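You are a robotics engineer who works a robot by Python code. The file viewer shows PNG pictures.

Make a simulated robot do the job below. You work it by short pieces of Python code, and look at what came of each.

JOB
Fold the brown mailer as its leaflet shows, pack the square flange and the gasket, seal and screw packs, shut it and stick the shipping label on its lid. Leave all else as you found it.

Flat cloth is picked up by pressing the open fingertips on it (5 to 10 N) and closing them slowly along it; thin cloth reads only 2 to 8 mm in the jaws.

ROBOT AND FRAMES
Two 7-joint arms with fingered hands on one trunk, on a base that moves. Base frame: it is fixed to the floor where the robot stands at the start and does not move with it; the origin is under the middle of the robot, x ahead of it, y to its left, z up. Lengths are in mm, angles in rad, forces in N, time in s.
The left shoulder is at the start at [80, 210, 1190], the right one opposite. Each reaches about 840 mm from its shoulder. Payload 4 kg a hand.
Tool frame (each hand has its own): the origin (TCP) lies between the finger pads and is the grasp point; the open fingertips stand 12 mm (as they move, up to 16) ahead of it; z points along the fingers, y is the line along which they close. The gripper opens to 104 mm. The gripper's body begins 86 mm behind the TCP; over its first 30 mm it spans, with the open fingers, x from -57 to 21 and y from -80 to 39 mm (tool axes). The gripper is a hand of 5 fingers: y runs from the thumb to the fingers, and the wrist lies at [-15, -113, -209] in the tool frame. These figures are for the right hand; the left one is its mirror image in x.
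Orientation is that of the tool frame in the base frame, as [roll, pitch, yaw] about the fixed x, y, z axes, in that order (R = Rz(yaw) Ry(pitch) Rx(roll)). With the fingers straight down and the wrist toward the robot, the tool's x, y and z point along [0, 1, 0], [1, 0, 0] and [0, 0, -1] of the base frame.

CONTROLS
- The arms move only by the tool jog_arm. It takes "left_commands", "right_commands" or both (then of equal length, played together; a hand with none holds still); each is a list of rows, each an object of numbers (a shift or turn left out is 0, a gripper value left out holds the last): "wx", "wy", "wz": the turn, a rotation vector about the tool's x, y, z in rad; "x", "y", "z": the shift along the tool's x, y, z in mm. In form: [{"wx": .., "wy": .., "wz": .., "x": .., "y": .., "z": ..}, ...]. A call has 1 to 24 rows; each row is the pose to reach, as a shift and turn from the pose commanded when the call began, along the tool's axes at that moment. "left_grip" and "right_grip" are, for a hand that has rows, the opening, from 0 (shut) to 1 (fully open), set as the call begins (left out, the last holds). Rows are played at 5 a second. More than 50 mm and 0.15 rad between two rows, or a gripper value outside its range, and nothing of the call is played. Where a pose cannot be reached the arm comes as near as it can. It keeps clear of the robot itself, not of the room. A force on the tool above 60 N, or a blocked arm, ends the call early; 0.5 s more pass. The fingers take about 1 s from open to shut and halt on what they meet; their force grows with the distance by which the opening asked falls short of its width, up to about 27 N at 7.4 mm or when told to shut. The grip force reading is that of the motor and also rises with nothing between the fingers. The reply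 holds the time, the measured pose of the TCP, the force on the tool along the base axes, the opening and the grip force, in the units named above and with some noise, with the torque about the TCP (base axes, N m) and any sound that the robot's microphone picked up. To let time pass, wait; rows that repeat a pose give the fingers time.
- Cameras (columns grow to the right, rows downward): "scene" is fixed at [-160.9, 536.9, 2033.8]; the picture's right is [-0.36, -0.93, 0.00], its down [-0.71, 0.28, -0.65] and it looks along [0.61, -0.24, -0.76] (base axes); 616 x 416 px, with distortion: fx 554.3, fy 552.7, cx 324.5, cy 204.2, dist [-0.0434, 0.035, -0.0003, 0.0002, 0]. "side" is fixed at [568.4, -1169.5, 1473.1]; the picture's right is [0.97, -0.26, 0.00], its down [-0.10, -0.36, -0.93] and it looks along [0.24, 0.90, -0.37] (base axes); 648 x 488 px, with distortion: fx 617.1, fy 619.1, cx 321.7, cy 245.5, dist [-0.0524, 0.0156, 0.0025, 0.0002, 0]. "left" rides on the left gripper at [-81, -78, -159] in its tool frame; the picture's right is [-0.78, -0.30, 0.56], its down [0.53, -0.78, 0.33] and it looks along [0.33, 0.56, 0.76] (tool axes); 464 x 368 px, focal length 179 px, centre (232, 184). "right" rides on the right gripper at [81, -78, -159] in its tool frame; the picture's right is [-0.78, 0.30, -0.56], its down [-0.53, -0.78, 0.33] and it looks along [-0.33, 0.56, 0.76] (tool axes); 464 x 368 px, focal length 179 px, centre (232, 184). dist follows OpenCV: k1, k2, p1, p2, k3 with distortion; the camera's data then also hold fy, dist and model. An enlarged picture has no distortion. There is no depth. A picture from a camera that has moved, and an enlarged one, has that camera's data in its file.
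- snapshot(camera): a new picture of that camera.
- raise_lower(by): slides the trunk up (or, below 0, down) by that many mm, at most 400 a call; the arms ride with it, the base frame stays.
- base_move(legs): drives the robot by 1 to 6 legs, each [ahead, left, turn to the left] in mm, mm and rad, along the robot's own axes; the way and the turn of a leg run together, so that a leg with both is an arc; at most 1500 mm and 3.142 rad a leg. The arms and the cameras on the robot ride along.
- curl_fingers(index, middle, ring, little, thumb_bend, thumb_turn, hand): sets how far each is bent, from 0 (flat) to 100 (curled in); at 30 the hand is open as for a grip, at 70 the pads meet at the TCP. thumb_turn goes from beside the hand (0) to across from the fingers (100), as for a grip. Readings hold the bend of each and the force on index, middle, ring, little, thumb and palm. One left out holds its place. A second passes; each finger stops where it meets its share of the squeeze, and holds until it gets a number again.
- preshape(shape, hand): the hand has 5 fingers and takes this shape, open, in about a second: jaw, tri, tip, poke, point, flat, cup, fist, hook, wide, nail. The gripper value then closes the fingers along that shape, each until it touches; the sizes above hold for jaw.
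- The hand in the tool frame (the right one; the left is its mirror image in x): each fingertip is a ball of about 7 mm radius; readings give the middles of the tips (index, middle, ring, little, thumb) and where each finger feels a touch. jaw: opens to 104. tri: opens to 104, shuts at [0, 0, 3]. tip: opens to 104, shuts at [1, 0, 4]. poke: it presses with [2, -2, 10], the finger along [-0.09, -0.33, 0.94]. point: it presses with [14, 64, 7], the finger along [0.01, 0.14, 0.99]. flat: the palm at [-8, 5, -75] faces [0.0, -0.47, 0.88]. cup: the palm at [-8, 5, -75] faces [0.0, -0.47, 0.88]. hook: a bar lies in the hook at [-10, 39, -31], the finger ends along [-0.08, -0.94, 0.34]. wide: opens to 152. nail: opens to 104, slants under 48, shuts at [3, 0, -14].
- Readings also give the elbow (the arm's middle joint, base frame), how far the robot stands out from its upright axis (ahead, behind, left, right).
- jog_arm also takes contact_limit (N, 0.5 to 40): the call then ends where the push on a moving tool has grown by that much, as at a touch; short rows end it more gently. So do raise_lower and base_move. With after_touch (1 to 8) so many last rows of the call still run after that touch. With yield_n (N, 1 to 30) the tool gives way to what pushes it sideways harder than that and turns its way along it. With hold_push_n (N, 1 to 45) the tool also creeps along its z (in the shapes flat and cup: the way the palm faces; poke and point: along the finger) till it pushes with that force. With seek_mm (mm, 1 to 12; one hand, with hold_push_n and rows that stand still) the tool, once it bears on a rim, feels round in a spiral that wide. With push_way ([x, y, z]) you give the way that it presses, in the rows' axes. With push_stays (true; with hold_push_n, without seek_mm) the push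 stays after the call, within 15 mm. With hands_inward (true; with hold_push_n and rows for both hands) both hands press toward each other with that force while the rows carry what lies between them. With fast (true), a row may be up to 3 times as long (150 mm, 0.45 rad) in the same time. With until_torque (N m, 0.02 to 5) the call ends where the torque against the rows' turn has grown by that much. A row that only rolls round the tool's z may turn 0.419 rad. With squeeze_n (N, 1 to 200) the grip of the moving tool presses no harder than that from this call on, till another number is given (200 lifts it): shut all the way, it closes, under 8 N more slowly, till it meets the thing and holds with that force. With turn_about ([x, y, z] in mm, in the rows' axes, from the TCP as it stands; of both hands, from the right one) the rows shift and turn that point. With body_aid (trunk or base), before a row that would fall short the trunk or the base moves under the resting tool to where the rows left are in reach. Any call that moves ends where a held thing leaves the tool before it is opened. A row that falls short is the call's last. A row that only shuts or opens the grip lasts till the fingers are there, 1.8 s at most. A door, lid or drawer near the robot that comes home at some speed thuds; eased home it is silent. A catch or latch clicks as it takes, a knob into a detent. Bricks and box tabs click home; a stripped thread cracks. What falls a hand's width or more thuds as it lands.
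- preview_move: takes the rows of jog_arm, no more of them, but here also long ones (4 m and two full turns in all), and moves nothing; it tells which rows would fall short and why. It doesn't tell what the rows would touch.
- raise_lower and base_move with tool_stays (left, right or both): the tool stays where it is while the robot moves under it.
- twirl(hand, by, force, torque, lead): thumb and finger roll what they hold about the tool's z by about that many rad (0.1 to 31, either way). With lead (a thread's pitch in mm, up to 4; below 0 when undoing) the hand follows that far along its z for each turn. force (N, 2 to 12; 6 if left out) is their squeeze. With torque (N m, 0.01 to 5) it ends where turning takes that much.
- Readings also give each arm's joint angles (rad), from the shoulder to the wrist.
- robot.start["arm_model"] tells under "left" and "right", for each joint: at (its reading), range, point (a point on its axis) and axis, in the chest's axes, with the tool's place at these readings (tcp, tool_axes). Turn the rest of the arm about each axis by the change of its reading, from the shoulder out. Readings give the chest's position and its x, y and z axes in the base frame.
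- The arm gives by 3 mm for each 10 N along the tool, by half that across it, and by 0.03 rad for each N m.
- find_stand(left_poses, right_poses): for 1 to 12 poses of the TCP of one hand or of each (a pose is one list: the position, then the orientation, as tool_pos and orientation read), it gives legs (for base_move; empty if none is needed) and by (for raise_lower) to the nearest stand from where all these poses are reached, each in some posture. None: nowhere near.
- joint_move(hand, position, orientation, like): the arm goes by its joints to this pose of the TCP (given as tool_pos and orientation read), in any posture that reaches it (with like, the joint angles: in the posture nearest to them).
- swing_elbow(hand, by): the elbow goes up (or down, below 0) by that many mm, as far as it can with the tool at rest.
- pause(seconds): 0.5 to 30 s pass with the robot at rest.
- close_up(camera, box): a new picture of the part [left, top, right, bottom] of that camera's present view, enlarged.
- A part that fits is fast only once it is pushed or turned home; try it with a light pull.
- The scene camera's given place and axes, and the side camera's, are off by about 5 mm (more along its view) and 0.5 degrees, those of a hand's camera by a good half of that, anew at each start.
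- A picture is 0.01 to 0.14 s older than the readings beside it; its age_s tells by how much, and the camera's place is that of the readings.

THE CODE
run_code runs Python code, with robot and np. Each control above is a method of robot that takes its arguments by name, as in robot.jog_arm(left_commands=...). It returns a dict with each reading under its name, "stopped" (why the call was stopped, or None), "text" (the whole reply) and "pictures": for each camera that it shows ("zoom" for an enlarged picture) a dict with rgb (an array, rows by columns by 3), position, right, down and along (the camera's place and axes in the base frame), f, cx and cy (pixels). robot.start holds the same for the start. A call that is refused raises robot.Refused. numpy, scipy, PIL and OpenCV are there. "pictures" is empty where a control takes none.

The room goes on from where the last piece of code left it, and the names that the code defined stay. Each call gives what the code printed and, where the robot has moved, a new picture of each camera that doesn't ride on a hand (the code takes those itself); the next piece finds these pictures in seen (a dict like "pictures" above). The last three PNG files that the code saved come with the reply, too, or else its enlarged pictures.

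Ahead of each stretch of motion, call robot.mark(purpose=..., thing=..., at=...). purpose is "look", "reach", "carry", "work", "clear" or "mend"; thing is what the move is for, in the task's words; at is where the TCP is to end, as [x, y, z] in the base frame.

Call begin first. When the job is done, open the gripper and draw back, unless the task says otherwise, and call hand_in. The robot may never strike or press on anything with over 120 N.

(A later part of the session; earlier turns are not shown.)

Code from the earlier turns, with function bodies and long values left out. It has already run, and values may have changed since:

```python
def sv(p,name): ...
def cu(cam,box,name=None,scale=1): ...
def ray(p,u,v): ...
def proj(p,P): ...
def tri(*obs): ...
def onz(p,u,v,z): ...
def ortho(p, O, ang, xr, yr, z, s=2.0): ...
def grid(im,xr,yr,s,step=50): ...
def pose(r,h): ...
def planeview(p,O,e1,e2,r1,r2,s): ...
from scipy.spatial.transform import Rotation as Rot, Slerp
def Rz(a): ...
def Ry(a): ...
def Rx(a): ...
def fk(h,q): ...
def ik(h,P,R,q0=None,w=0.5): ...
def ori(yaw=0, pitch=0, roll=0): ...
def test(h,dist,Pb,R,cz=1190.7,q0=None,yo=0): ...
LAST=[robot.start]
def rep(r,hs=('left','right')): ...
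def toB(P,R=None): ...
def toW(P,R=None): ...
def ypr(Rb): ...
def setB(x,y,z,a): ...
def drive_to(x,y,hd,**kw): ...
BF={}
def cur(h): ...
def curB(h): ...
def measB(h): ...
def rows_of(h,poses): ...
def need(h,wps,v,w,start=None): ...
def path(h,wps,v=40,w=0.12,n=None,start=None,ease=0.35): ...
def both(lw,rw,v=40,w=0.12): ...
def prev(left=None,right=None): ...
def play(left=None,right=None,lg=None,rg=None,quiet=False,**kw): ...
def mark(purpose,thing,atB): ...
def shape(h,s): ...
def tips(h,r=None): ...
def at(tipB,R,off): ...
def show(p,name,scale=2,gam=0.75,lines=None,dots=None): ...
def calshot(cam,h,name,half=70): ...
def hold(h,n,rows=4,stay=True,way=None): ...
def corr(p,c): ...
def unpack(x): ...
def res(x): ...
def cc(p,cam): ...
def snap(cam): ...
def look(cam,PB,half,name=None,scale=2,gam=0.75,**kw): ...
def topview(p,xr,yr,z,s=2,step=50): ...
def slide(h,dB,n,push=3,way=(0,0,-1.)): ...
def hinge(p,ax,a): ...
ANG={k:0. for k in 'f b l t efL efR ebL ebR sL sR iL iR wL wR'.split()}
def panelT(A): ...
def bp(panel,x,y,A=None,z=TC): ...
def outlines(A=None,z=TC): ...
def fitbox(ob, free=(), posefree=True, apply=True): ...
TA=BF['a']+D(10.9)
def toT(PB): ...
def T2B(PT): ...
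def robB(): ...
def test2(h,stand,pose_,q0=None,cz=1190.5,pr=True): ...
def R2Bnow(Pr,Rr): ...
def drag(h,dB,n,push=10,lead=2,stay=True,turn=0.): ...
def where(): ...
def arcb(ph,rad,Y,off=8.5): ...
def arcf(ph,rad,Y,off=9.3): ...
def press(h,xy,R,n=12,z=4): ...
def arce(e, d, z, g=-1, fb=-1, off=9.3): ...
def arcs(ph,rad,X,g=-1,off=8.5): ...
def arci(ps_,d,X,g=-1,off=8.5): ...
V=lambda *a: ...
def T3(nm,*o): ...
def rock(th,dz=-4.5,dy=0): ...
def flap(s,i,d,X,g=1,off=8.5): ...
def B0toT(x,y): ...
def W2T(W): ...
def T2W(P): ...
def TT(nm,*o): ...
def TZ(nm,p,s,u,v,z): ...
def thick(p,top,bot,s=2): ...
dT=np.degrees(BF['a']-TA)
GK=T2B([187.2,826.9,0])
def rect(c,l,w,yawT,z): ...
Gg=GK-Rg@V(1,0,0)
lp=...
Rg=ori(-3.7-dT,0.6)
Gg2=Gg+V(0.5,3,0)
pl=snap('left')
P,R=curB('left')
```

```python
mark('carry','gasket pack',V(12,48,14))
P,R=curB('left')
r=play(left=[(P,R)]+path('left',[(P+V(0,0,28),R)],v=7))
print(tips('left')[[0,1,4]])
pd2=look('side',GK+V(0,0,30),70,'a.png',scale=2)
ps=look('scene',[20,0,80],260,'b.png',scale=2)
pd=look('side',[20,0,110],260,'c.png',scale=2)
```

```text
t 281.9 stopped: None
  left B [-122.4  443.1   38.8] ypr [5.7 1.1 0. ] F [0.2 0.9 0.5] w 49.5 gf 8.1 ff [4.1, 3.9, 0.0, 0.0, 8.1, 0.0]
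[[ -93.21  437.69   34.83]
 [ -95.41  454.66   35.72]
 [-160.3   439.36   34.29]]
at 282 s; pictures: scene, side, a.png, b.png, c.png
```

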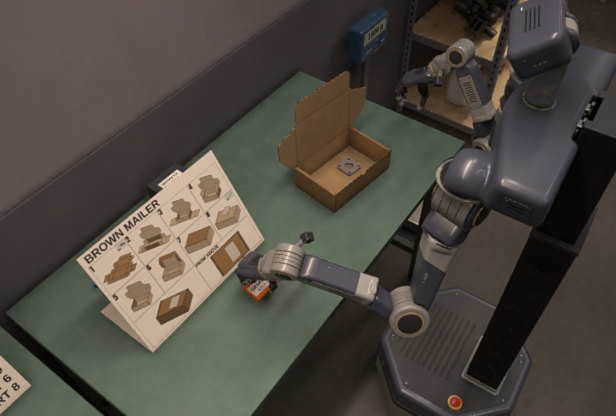

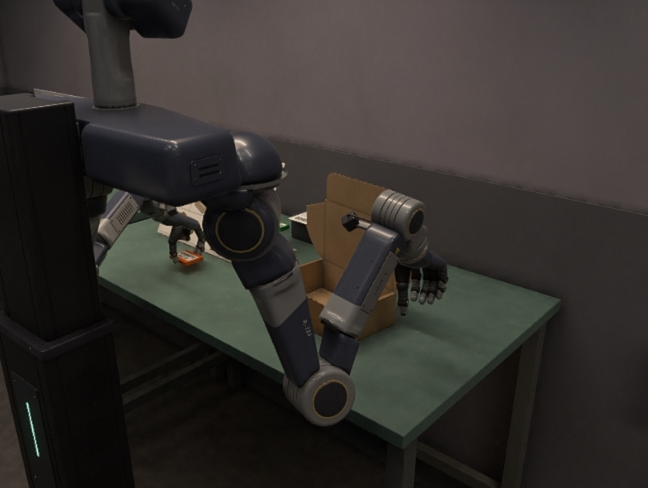

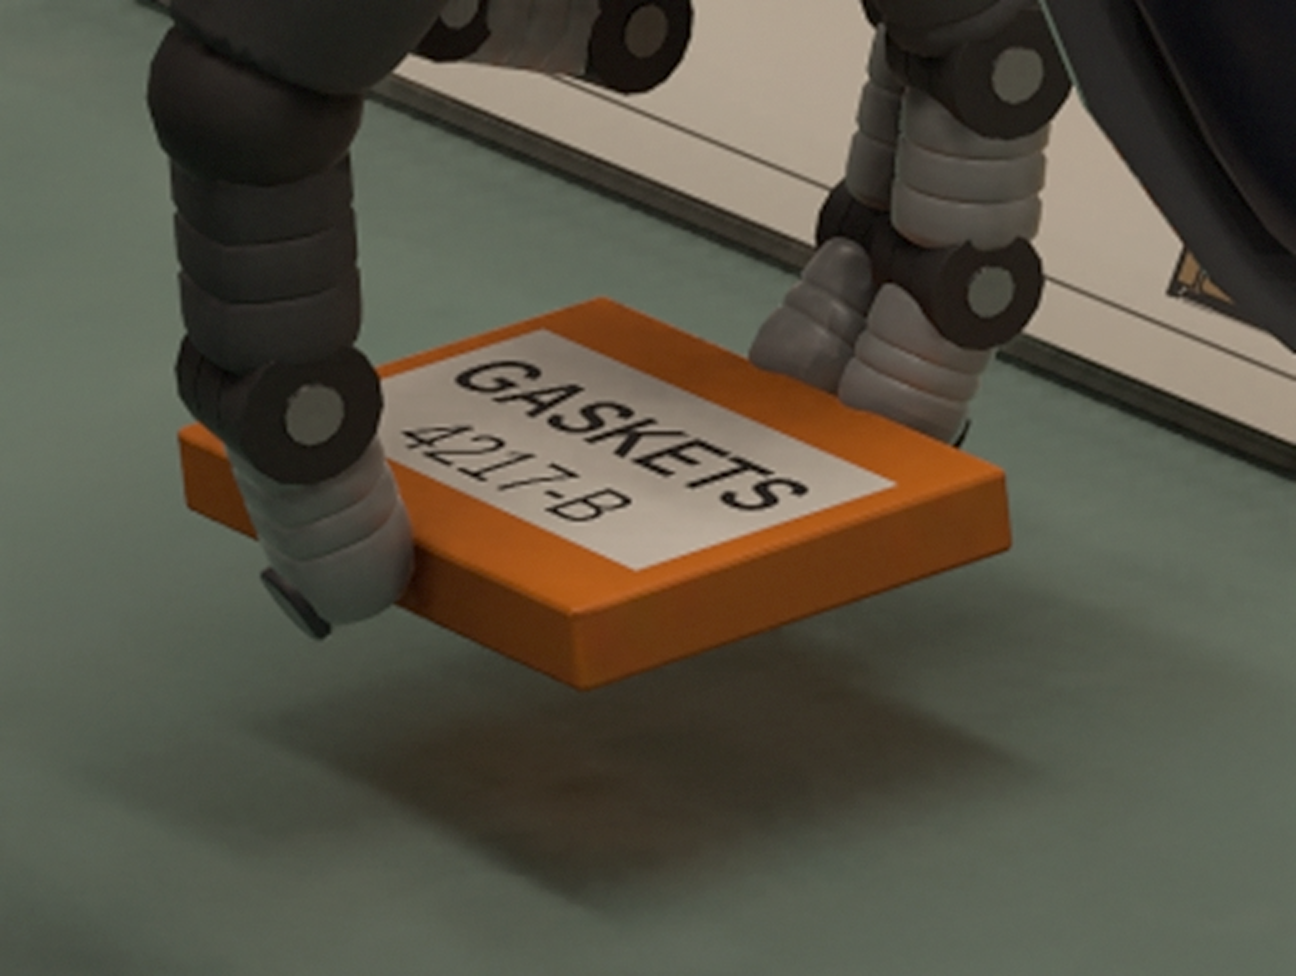

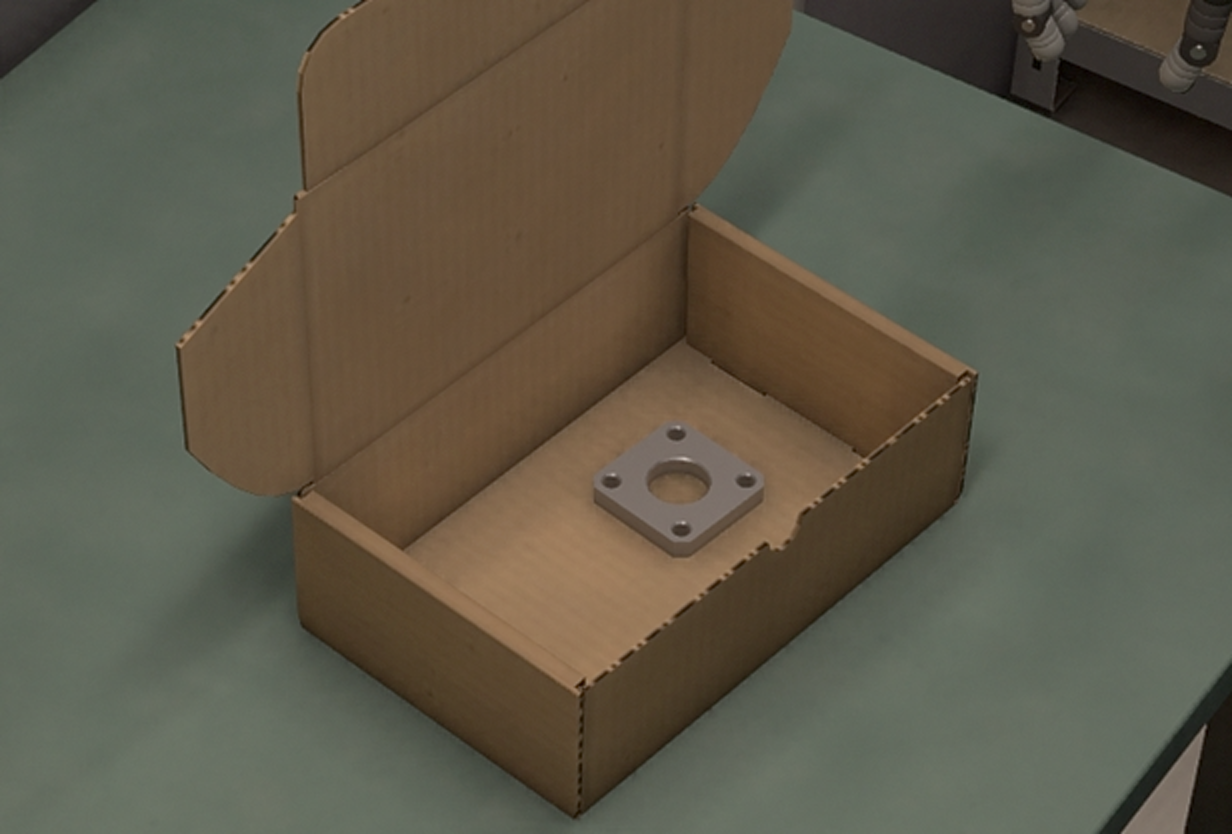

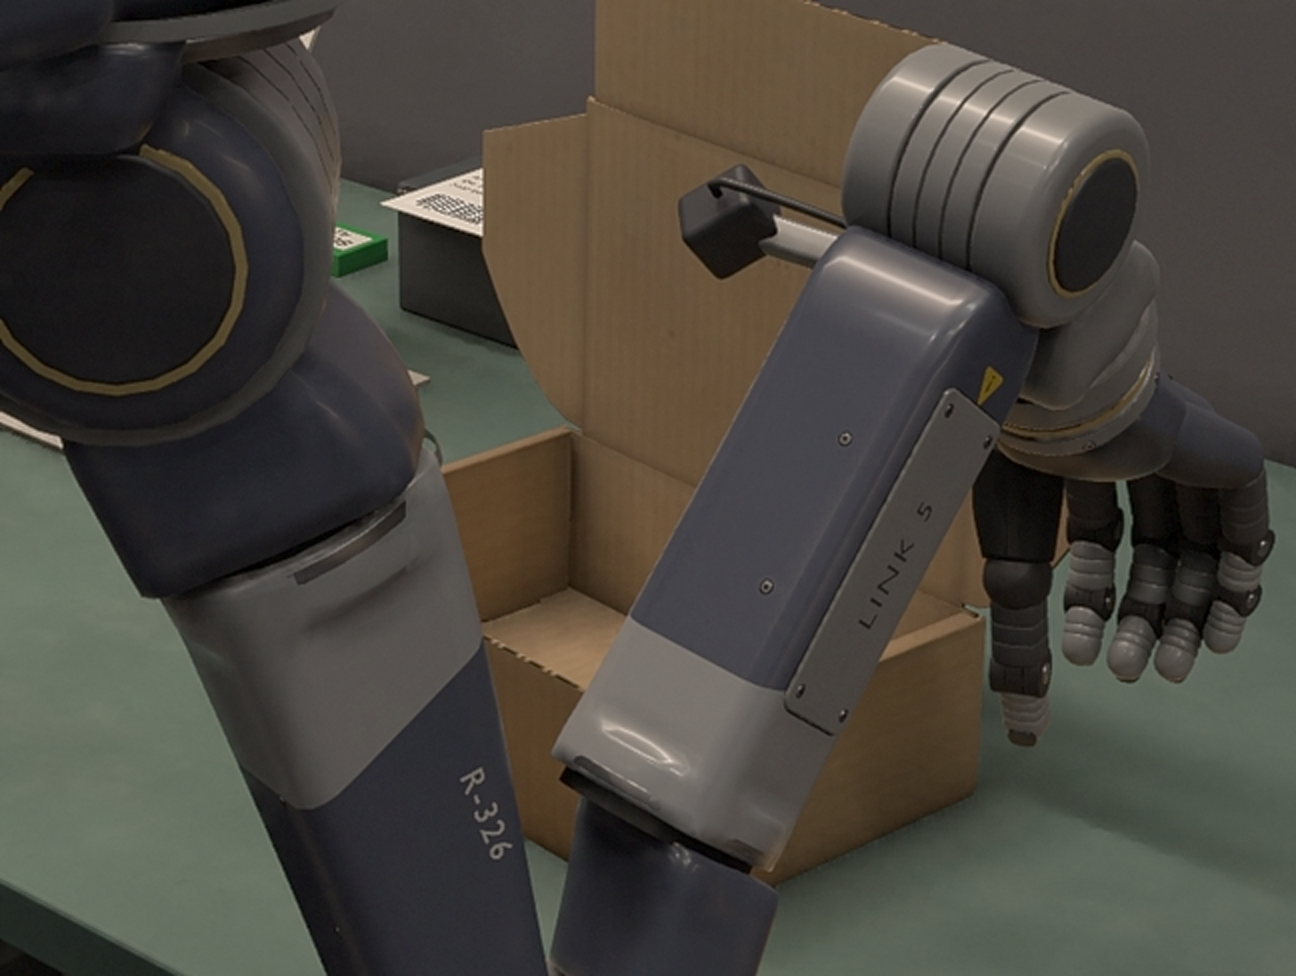

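```python
from scipy.optimize import least_squares
def fitpts(ob,apply=True):
    O0=BF['O'].copy();a0=BF['a']
    def res(x):
        R=Rz(a0+x[2]);O=O0+BF['R']@np.array([x[0],x[1],0])
        return np.concatenate([(proj(p,O+R@np.array(X,float))[0]*s-np.array([u,v]))/s/p['f']*np.linalg.norm(O-np.array(p['position'])) for p,s,X,u,v in ob])
    x=least_squares(res,[0,0,0.]).x;print('shift',x[:2].round(1),'turn %.2f'%np.degrees(x[2]),np.linalg.norm(res(x).reshape(-1,2),axis=1).round(1))
    if apply:
        O=O0+BF['R']@np.array([x[0],x[1],0]);setB(O[0],O[1],O[2],a0+x[2])
ob=[(ps,2,(80,126.3,1),302,626),(ps,2,(-80,126.3,1),578,818),(ps,2,(-80,-126.3,1),961,497),(ps,2,(80,126.3,80),294,497),(ps,2,(-80,-126.3,80),977,373),(ps,2,(80,-126.3,80),697,204),(ps,2,(-80,126.3,80),574,693),
(pd,2,(80,-126.3,1),975,793),(pd,2,(80,-126.3,80),983,615)]
fitpts(ob);where();dT=np.degrees(BF['a']-TA)
print(np.array([toB(onz(ps,u/2,v/2,812.6)) for u,v in [(676,433),(745,481),(681,529),(611,482)]]).round(1))
P,R=measB('left');t=tips('left');c=(t[0]+t[1])/4+t[4]/2;print(R.T@(c-P))
```

```text
shift [ 5.1 -1. ] turn 1.32 [0.7 1.7 2.2 0.6 0.5 1.2 2.1 0.4 0.8]
box in table frame [237.7 366.7   0. ] yaw vs table -8.2 corner in B [-183. -397.    0.] robot (array([-500.36,  -57.98]), np.float64(10.476826644905403))
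[[ 33.  -63.5  12.6]
 [ -9.1 -61.7  12.6]
 [ -8.  -20.3  12.6]
 [ 33.5 -20.9  12.6]]
[ 0.13 -5.03  3.93]
at 282 s; pictures: none, as the robot has not moved
```

```python
R0=ori(0,0.8)
mark('carry','gasket pack',V(11,50,15))
P,R=curB('left')
lp=path('left',[(P+V(8,-45,45),R),(V(-55,230,116),ori(2,0.8)),(V(-12,90,112),R0),(V(8,52,72),R0),(V(11,50,22),R0)],v=34)
print(len(lp));prev(left=lp)
r=play(left=lp)
r=play(left=path('left',[(V(11,50,10),R0)],v=3,ease=0),contact_limit=2)
pl=snap('left');show(pl,'b.png',scale=3)
```

```text
17
preview: every row is in reach
left fingertips at the last pose, as now bent (base frame): [[937.0, 100.0, 819.0], [930.0, 116.0, 819.0], [891.0, 115.0, 887.0], [885.0, 126.0, 892.0], [874.0, 79.0, 819.0]]
t 285.8 stopped: None
  left B [13.9 48.8 19.9] ypr [0.3 1.2 0.1] F [ 0.6  1.  -0.7] w 49.2 gf 7.8 ff [3.8, 4.6, 0.0, 0.0, 8.4, 0.1]
   off left 6.5 0.01
t 287.1 stopped: stopped in row 4 (left hand): the force on the tool changed by as much as was asked; the commanded pose now lies on the row's line, as far along as the tool got
  left B [15.4 49.7 14.8] ypr [0.3 1.2 0.1] F [-0.1 -0.4  0. ] w 49.3 gf 8.3 ff [3.9, 4.5, 0.0, 0.1, 8.4, 0.0]
at 287 s; pictures: scene, side, b.png
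```

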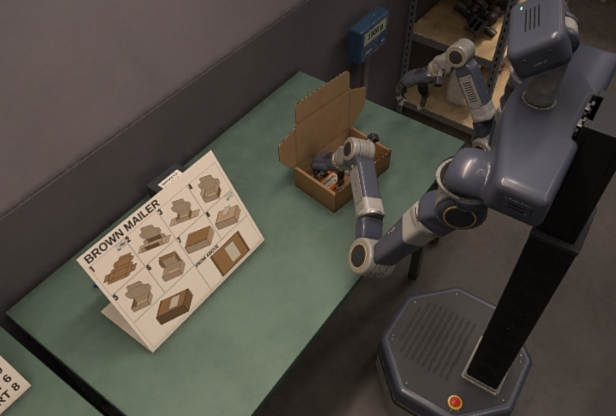

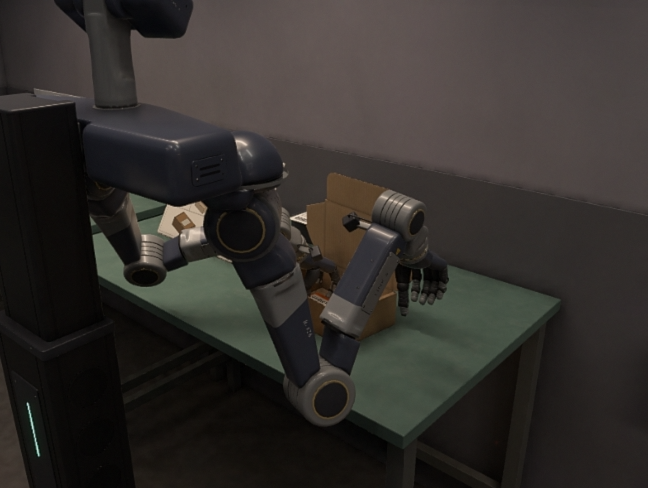

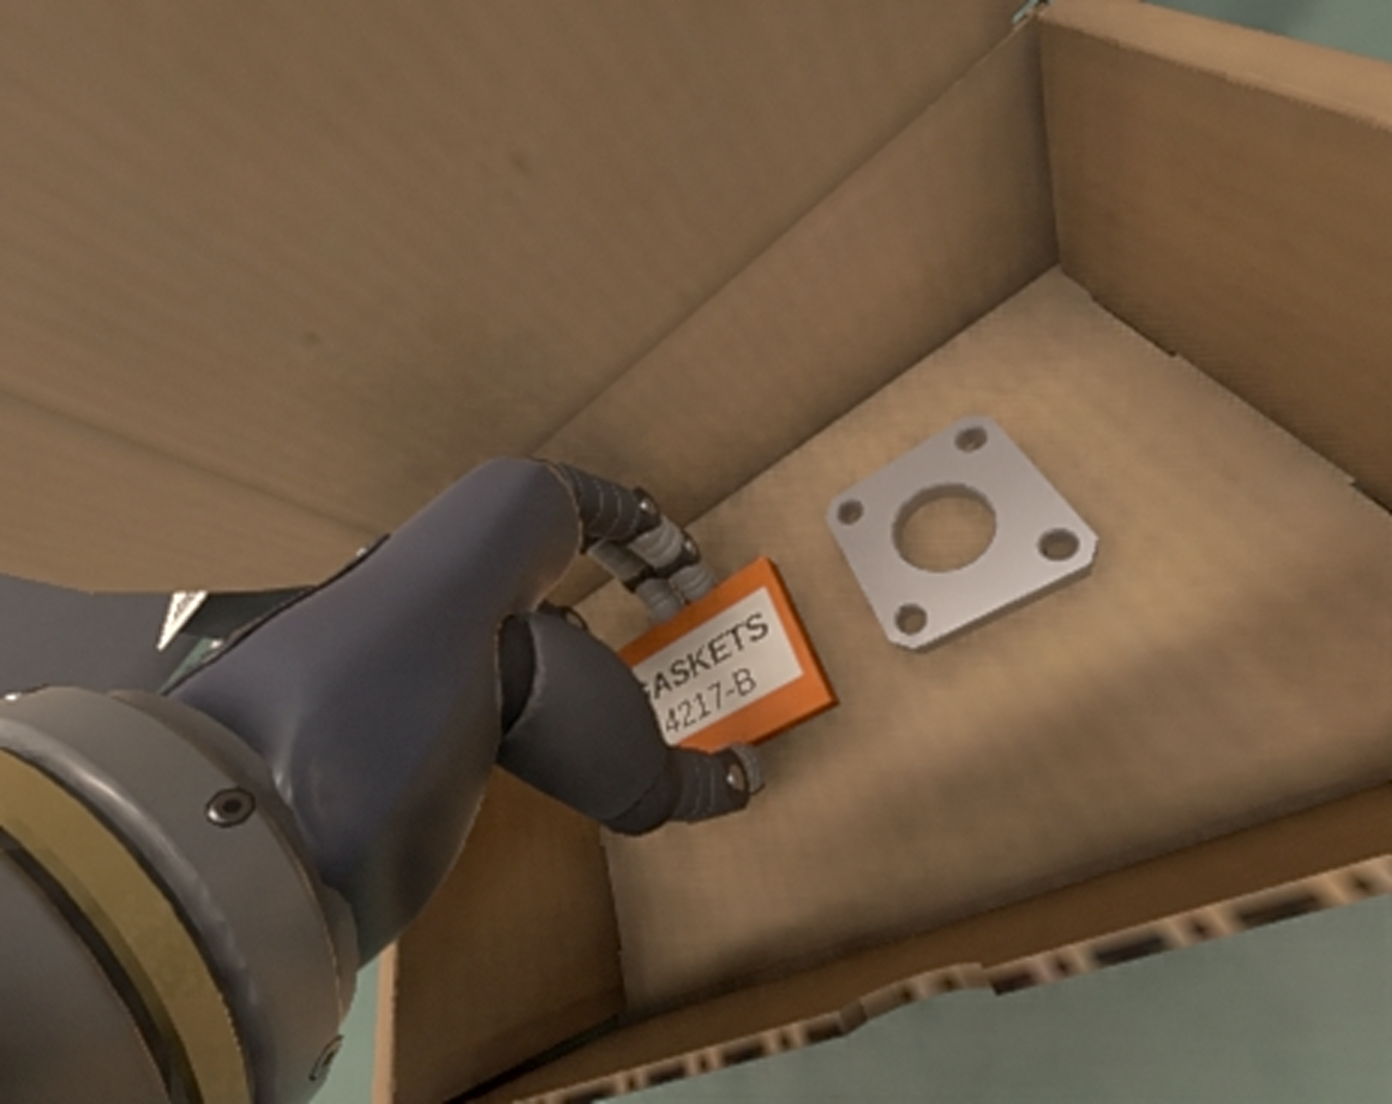

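```python
q=np.array(LAST[0]['left_joint angles']);o=fk('left',q);print([np.round(x,1) for x in o])
AMd=robot.start['arm_model']
for j in AMd['left']['joints'] if 'joints' in AMd['left'] else AMd['left']: print(j)
print(AMd['left'].keys() if isinstance(AMd['left'],dict) else '')
print(LAST[0]['chest position'],LAST[0]['left_elbow'])
p=cu('side',[0,260,400,488],'a.png',2)
p=cu('scene',[0,120,300,416],'b.png',2)
```

```text
[array([ 525. ,   11.8, -370.6]), array([[ 0.2,  1. ,  0. ],
       [ 1. , -0.2, -0. ],
       [ 0. ,  0. , -1. ]]), array([[  77.4,  209.7,   70.3],
       [  77.5,  209.7,    0.3],
       [ 128. ,  224.8,  -72.6],
       [ 233.6,  275.4, -248.1],
       [ 282.8,  199.5, -210.2],
       [ 410.1,   46.8, -164.5],
       [ 453.1,   39.4, -219.2]])]
at
range
point
axis
slides
tcp
tool_axes
dict_keys(['at', 'range', 'point', 'axis', 'slides', 'tcp', 'tool_axes'])
[487.5, -220.7, 1189.2] [517.7, 138.0, 940.1]
at 287 s; pictures: a.png, b.png
```

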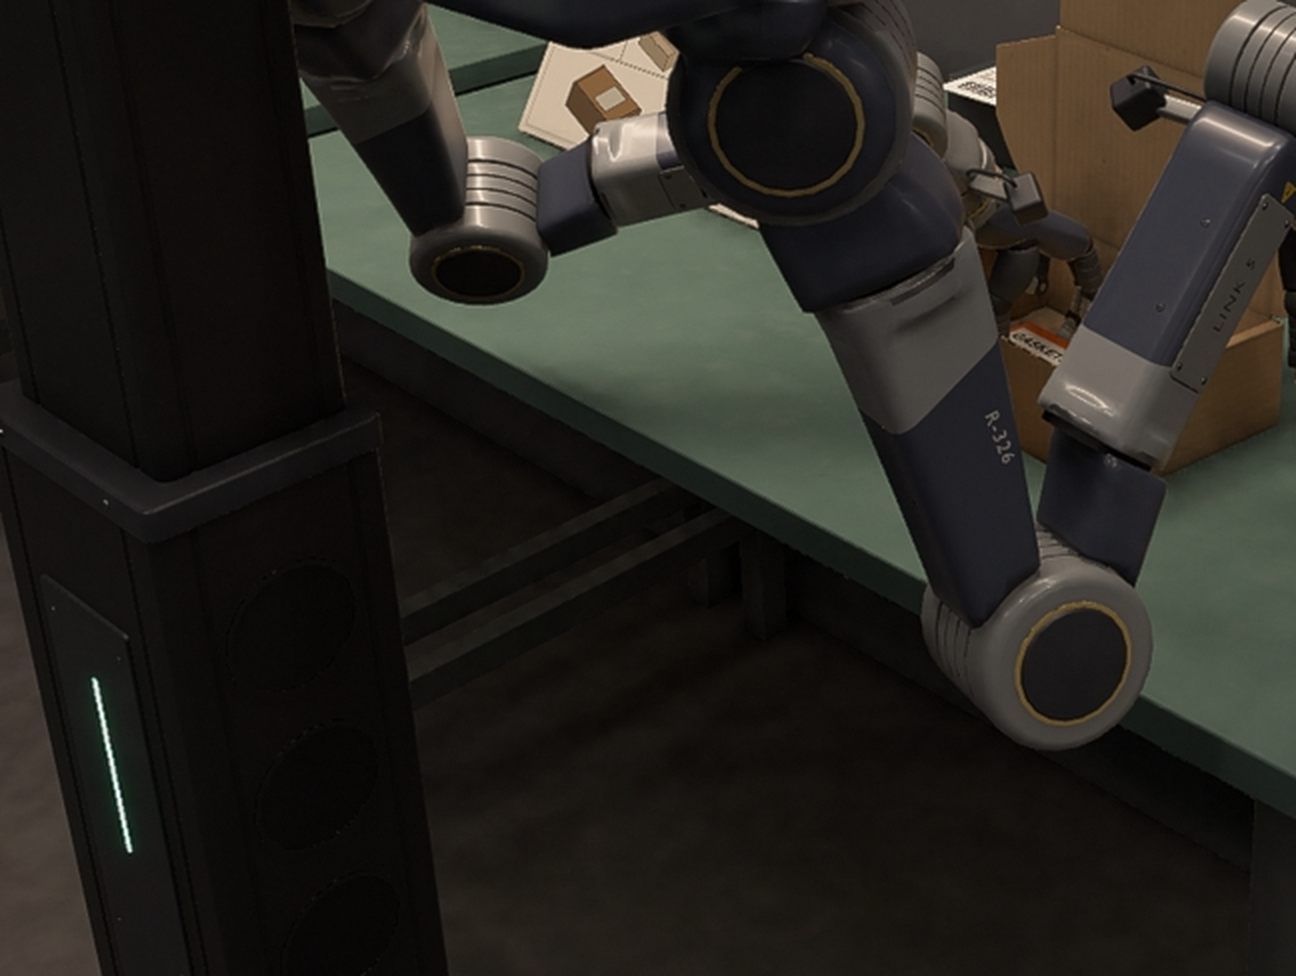

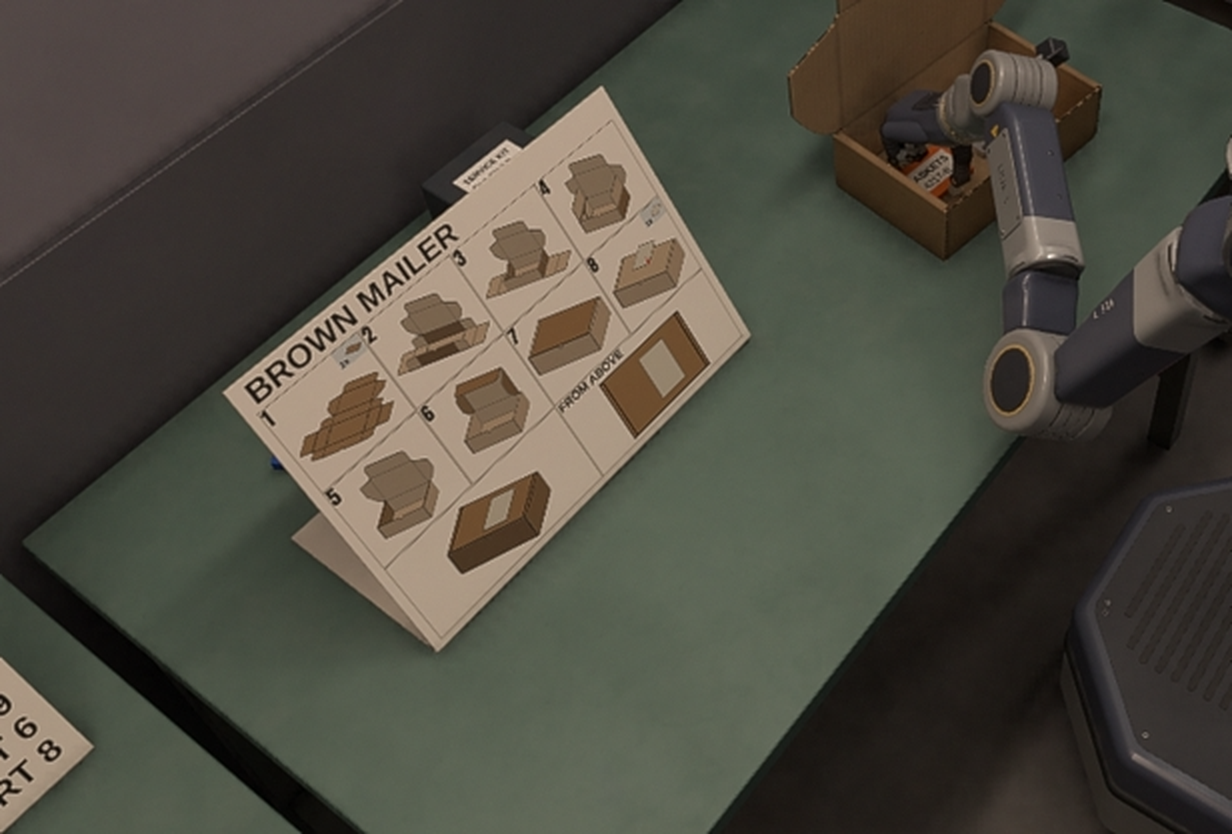

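```python
pS=p
TZ('sign corner',pS,2,92,745,0)
TZ('table back-left',pS,2,23,541,0)
TZ('foot',pS,2,291,538,2)
pD=cu('side',[300,60,648,320],'a.png',2)
# dado line: intersect the two viewing planes
def plane(p,s,a,b):
    o,d1=ray(p,a[0]/s,a[1]/s);o,d2=ray(p,b[0]/s,b[1]/s);n=np.cross(d1,d2);return n/np.linalg.norm(n),o
print(ray(pS,10,10))
print(np.round(AMd['left']['range'],2).tolist(),np.round(AMd['right']['range'],2).tolist())
```

```text
sign corner [ 459.  1347.5    0. ]
table back-left [ 673.5 1266.9    0. ]
foot [ 476.3 1125.5    2. ]
(array([-160.9,  536.9, 2033.8]), array([ 0.79,  0.23, -0.57]))
[[-1.87, 1.87], [-1.15, 2.16], [-2.57, 2.57], [0.03, 2.57], [-2.86, 2.86], [-2.01, 2.01], [-3.0, 3.0]] [[-1.87, 1.87], [-1.15, 2.16], [-2.57, 2.57], [0.03, 2.57], [-2.86, 2.86], [-2.01, 2.01], [-3.0, 3.0]]
at 287 s; pictures: a.png
```

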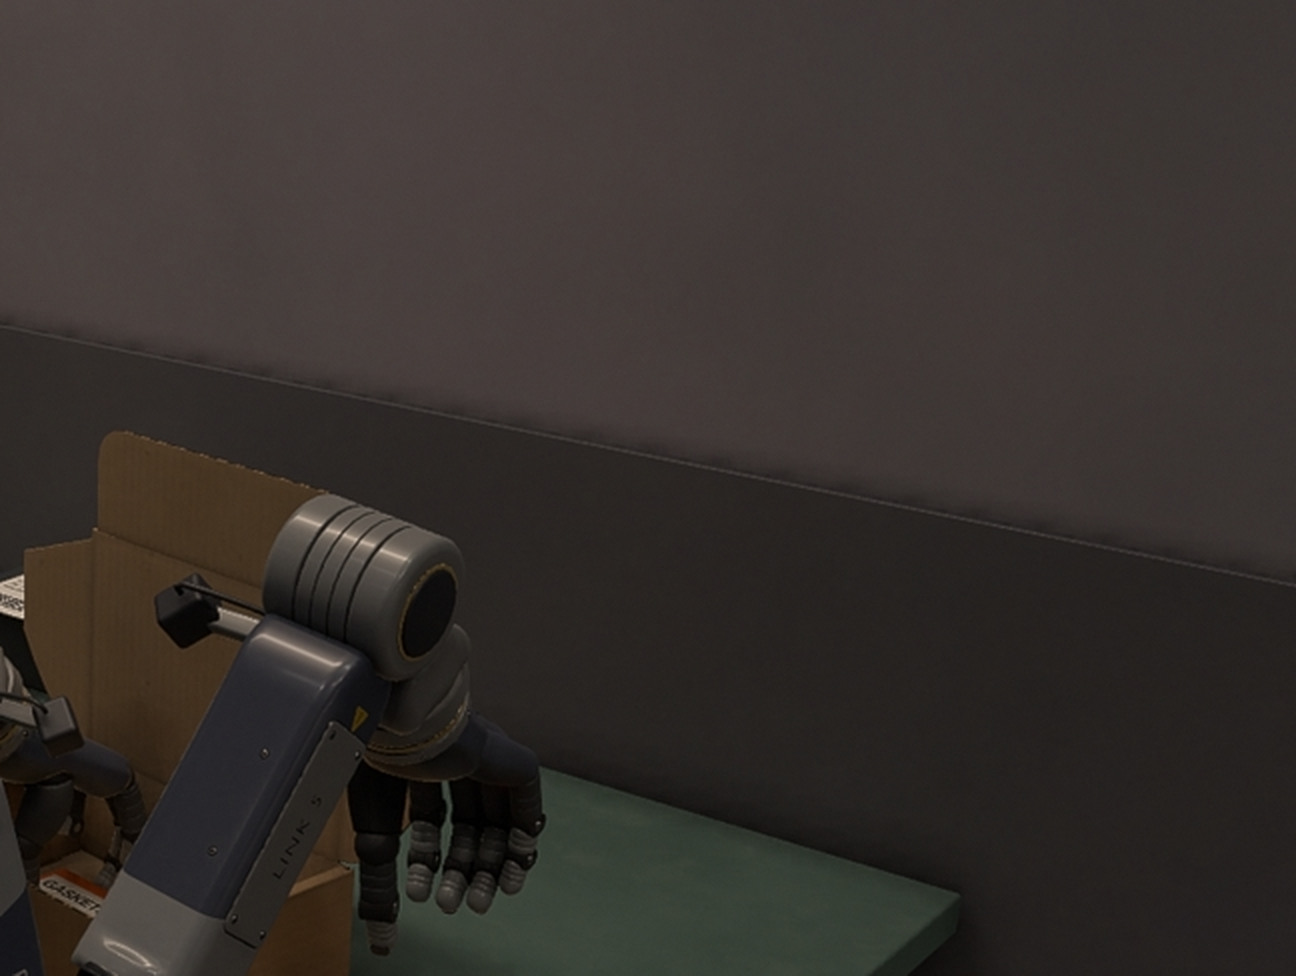

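```python
n1,o1=plane(pS,2,(0,285),(365,2));n2,o2=plane(pD,2,(0,325),(1296,583))
for Y in (600,1000):
    ey=T2W([0,1,0])-T2W([0,0,0]);P0=T2W([0,Y,0])
    X=np.linalg.solve(np.array([n1,n2,ey]),np.array([n1@o1,n2@o2,ey@P0]));print(W2T(X))
pS2=cu('scene',[0,280,200,416],'a.png',2)
pD2=cu('side',[0,120,260,316],'b.png',2)
```

```text
[746.98 600.   223.77]
[ 709.79 1000.    234.91]
at 287 s; pictures: a.png, b.png
```

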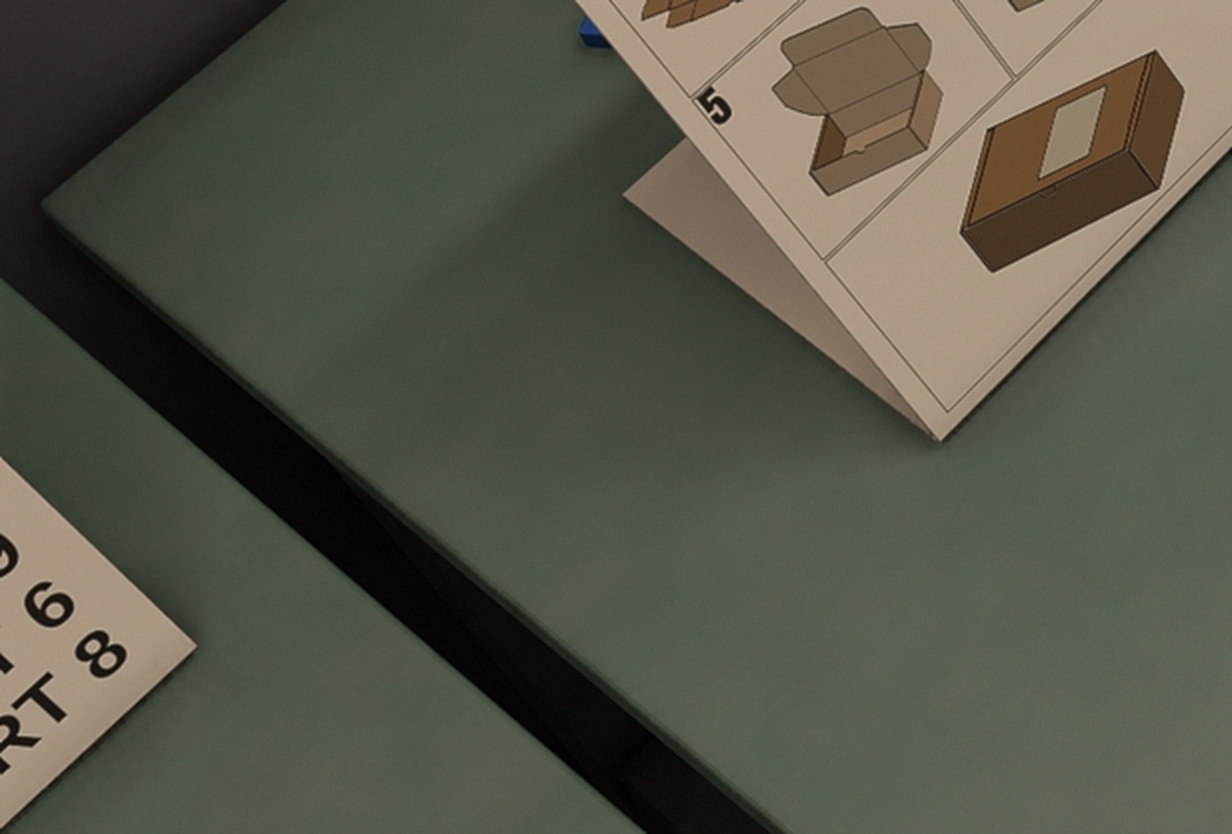

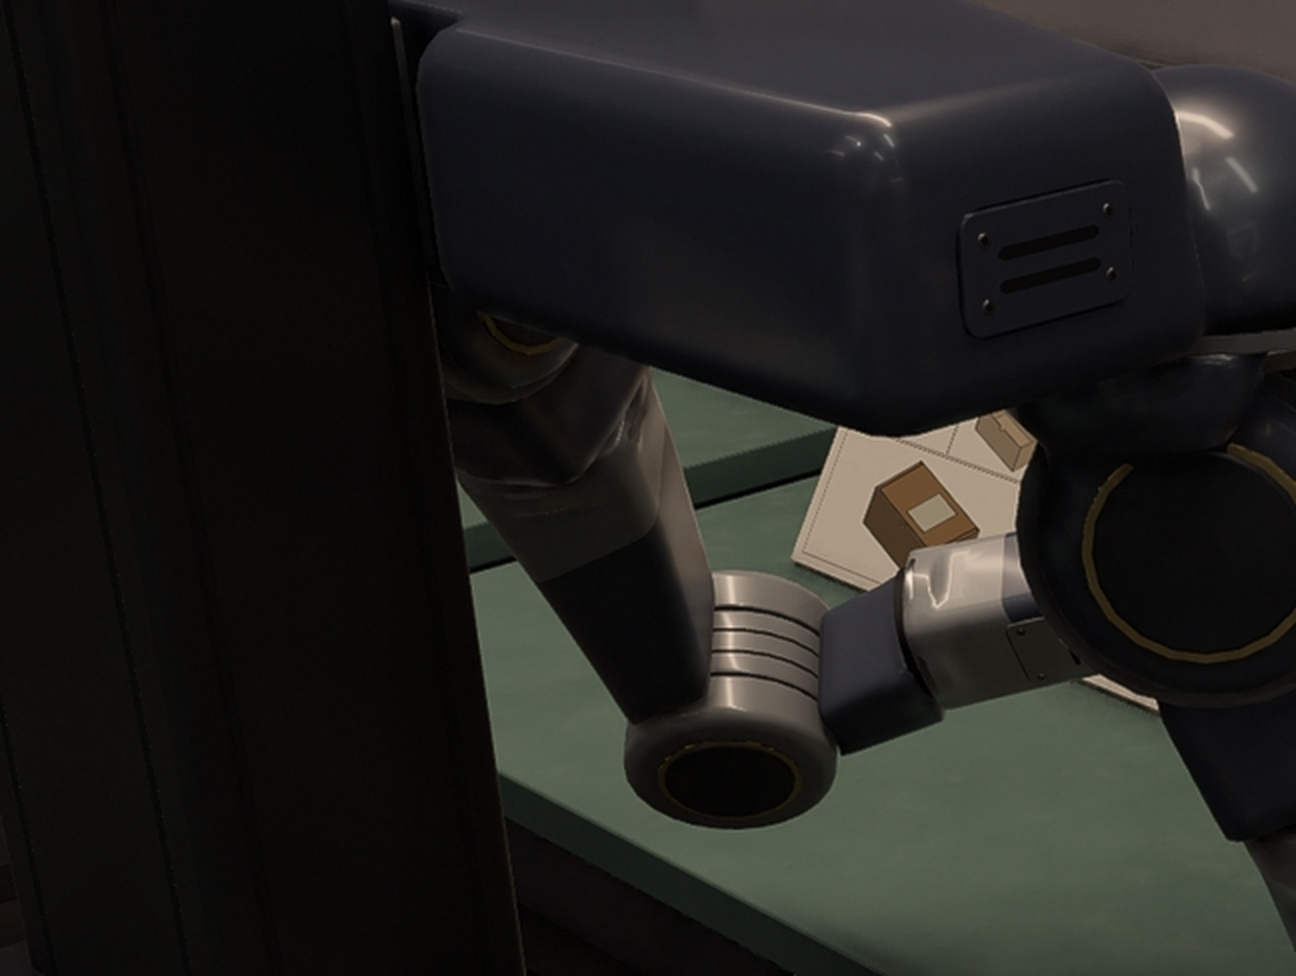

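```python
def oriT(yaw,pitch=0,roll=0): return ori(yaw,pitch,roll)   # same convention, read in T
def boxdist(P,c,Rb,h):
    d=np.abs((P-c)@Rb)-h
    return np.linalg.norm(np.maximum(d,0),axis=1)+np.minimum(d.max(1),0)
sl=np.arctan2(265,146);Rl=np.array([[np.cos(sl),0,-np.sin(sl)],[0,1,0],[np.sin(sl),0,np.cos(sl)]])
OBS={'leaf':(V(359,909,132),Rl,V(153,218,3)),'strut':(V(447,904,125),np.eye(3),V(17,130,125)),
 'disp':(V(571,721,38),np.eye(3),V(72,60,39)),'wall':(V(750,900,300),np.eye(3),V(50,2000,1000)),
 'sign':(V(520,1530,150),np.eye(3),V(90,200,150)),'table':(V(340,900,-20),np.eye(3),V(340,2000,20))}
def spheres(h,q,stand,cz):
    P,R,pts=fk(h,q);Rs=Rz(np.radians(stand[2]));o=V(stand[0],stand[1],cz)
    S=[];m=1 if h=='right' else -1
    for u in np.linspace(0.3,1,6): S.append(('upper',pts[1]+(pts[3]-pts[1])*u,50))
    S.append(('elbow',pts[3],62))
    for u in np.linspace(0,1,13): S.append(('fore',pts[3]+(pts[5]-pts[3])*u,42))
    S.append(('wrist',pts[5],60));S.append(('l7',pts[6],45))
    S.append(('cam',P+R@V(81*m,-78,-159),26))
    for x in (-38,0):
        for y,z in ((-55,-110),(-15,-100),(20,-95),(45,-50),(-45,-50)): S.append(('hand',P+R@V(x*m,y,z),22))
    return [s[0] for s in S],np.array([Rs@s[1]+o for s in S]),np.array([s[2] for s in S],float)
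def clear(h,q,stand,cz,obs=None):
    n,C,r=spheres(h,q,stand,cz);out={}
    for k,(c,Rb,hh) in (obs or OBS).items():
        d=boxdist(C,c,Rb,hh)-r
        for nm in set(n):
            v=min(d[i] for i in range(len(n)) if n[i]==nm)
            if v<70 and not(k=='table' and nm=='hand'): out[k+'/'+nm]=int(v)
    return out
def swivel(h,q):
    pts=fk(h,q)[2];a=pts[5]-pts[1];a/=np.linalg.norm(a);e=pts[3]-pts[1];e-=a*(e@a)
    dn=V(0,0,-1);dn=dn-a*(dn@a);dn/=np.linalg.norm(dn);out=np.cross(a,dn)*(1 if h=='left' else -1)
    return np.degrees(np.arctan2(e@out,e@dn))
def iks(h,PT,RT,stand,cz,sw,q0=None):
    Rs=Rz(np.radians(stand[2]));P=Rs.T@(np.array(PT,float)-V(stand[0],stand[1],cz));R=Rs.T@RT
    lo,hi=np.array(AMd[h]['range']).T
    def f(q):
        p,r,_=fk(h,q);return np.r_[p-P,200*Rot.from_matrix(r.T@R).as_rotvec(),2*(swivel(h,q)-sw)]
    best=None
    for s in ([q0] if q0 is not None else [LAST[0][h+'_joint angles'],[0.5,0.8,-1.2,1.2,1.0,-1.0,0],[0.5,0.8,1.2,1.2,-1.0,-1.0,0],[0.3,1.2,-2,1.2,2,-1.0,1],[0.3,1.2,-2,1.2,2,-1.0,-1]]):
        r=least_squares(f,np.clip(s,lo+1e-3,hi-1e-3),bounds=(lo,hi))
        if best is None or r.cost<best.cost-0.5: best=r
        if best.cost<0.5: break
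    return best.x,np.sqrt(2*best.cost)
for h in ('left','right'): print(h,'swivel now',swivel(h,np.array(LAST[0][h+'_joint angles'])))
st=(20,885,0)
for cz in (390,450):
  for h,PT,RT in (('right',(569.5,876.5,12),oriT(90)),('left',(540,1034,12),oriT(-80))):
    for sw in (60,90,120,150):
        q,e=iks(h,PT,RT,st,cz,sw);print(cz,h,sw,q.round(2),round(e,1),clear(h,q,st,cz))
```

```text
left swivel now 35.10089832311641
right swivel now 10.238418767369115
390 right 60 [ 0.27  1.05 -1.24  0.9   1.55 -1.17 -1.15] 0.0 {'leaf/fore': -4, 'leaf/cam': 65, 'leaf/elbow': 58, 'strut/wrist': 60, 'strut/fore': 37, 'strut/cam': -1, 'disp/hand': 28, 'disp/l7': 46, 'wall/wrist': 55}
390 right 90 [ 0.29  1.27 -1.72  0.9   2.05 -0.95 -1.21] 0.0 {'leaf/fore': 3, 'leaf/cam': 65, 'strut/wrist': 60, 'strut/fore': 46, 'strut/cam': -1, 'disp/hand': 28, 'disp/l7': 46, 'wall/wrist': 55}
390 right 120 [ 0.21  1.48 -2.18  0.9   2.66 -0.79 -1.42] 0.0 {'leaf/fore': 19, 'leaf/cam': 65, 'strut/wrist': 60, 'strut/fore': 47, 'strut/cam': -1, 'disp/hand': 28, 'disp/l7': 46, 'wall/wrist': 55}
390 right 150 [ 0.1   1.61 -2.41  0.95  2.86 -0.7  -1.41] 35.1 {'leaf/fore': 35, 'leaf/cam': 56, 'strut/wrist': 51, 'strut/fore': 35, 'strut/cam': -8, 'strut/l7': 68, 'disp/hand': 33, 'disp/l7': 58, 'wall/wrist': 64}
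390 left 60 [ 0.76  0.98 -1.35  1.2   1.52 -1.22 -1.12] 0.0 {'leaf/wrist': 50, 'leaf/fore': 28, 'leaf/cam': 28, 'strut/hand': 52, 'strut/cam': 36, 'strut/l7': 62}
390 left 90 [ 0.76  1.27 -1.79  1.2   1.98 -0.93 -1.18] 0.0 {'leaf/wrist': 50, 'leaf/fore': 33, 'leaf/cam': 28, 'strut/hand': 52, 'strut/cam': 36, 'strut/l7': 62, 'sign/fore': 52}
390 left 120 [ 0.63  1.54 -2.2   1.2   2.6  -0.7  -1.44] 0.0 {'leaf/wrist': 50, 'leaf/fore': 31, 'leaf/cam': 28, 'strut/hand': 52, 'strut/cam': 36, 'strut/l7': 62, 'sign/fore': 59}
390 left 150 [ 0.5   1.69 -2.43  1.24  2.86 -0.6  -1.51] 32.9 {'leaf/wrist': 42, 'leaf/fore': 21, 'leaf/cam': 24, 'strut/wrist': 57, 'strut/hand': 49, 'strut/cam': 21, 'strut/l7': 51}
450 right 60 [ 0.2   0.98 -1.24  0.74  1.58 -1.09 -1.3 ] 0.0 {'leaf/fore': -21, 'leaf/cam': 65, 'leaf/elbow': 60, 'strut/wrist': 60, 'strut/fore': 31, 'strut/cam': -1, 'disp/hand': 28, 'disp/l7': 46, 'wall/wrist': 55}
450 right 90 [ 0.22  1.17 -1.74  0.74  2.1  -0.91 -1.36] 0.0 {'leaf/fore': -1, 'leaf/cam': 65, 'strut/wrist': 60, 'strut/fore': 40, 'strut/cam': -1, 'disp/hand': 28, 'disp/l7': 46, 'wall/wrist': 55}
450 right 120 [ 0.15  1.34 -2.2   0.74  2.71 -0.78 -1.54] 0.0 {'leaf/fore': 23, 'leaf/cam': 65, 'strut/wrist': 60, 'strut/fore': 43, 'strut/cam': -1, 'disp/hand': 28, 'disp/l7': 46, 'wall/wrist': 55}
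450 right 150 [ 0.06  1.45 -2.42  0.8   2.86 -0.69 -1.48] 38.2 {'leaf/fore': 41, 'leaf/cam': 55, 'strut/wrist': 52, 'strut/fore': 36, 'strut/cam': -8, 'strut/l7': 68, 'disp/hand': 33, 'disp/l7': 60, 'wall/wrist': 63}
450 left 60 [ 0.72  0.9  -1.38  1.06  1.51 -1.13 -1.25] 0.0 {'leaf/wrist': 50, 'leaf/fore': 21, 'leaf/cam': 28, 'strut/hand': 52, 'strut/cam': 36, 'strut/l7': 62}
450 left 90 [ 0.71  1.16 -1.83  1.06  2.   -0.87 -1.31] 0.0 {'leaf/wrist': 50, 'leaf/fore': 28, 'leaf/cam': 28, 'strut/hand': 52, 'strut/cam': 36, 'strut/l7': 62, 'sign/fore': 61}
450 left 120 [ 0.58  1.4  -2.25  1.06  2.64 -0.67 -1.57] 0.0 {'leaf/wrist': 50, 'leaf/fore': 30, 'leaf/cam': 28, 'strut/hand': 52, 'strut/cam': 36, 'strut/l7': 62}
450 left 150 [ 0.45  1.53 -2.46  1.11  2.86 -0.58 -1.58] 35.4 {'leaf/wrist': 43, 'leaf/fore': 24, 'leaf/cam': 24, 'strut/wrist': 56, 'strut/hand': 50, 'strut/cam': 20, 'strut/l7': 51}
at 287 s; pictures: none, as the robot has not moved
```

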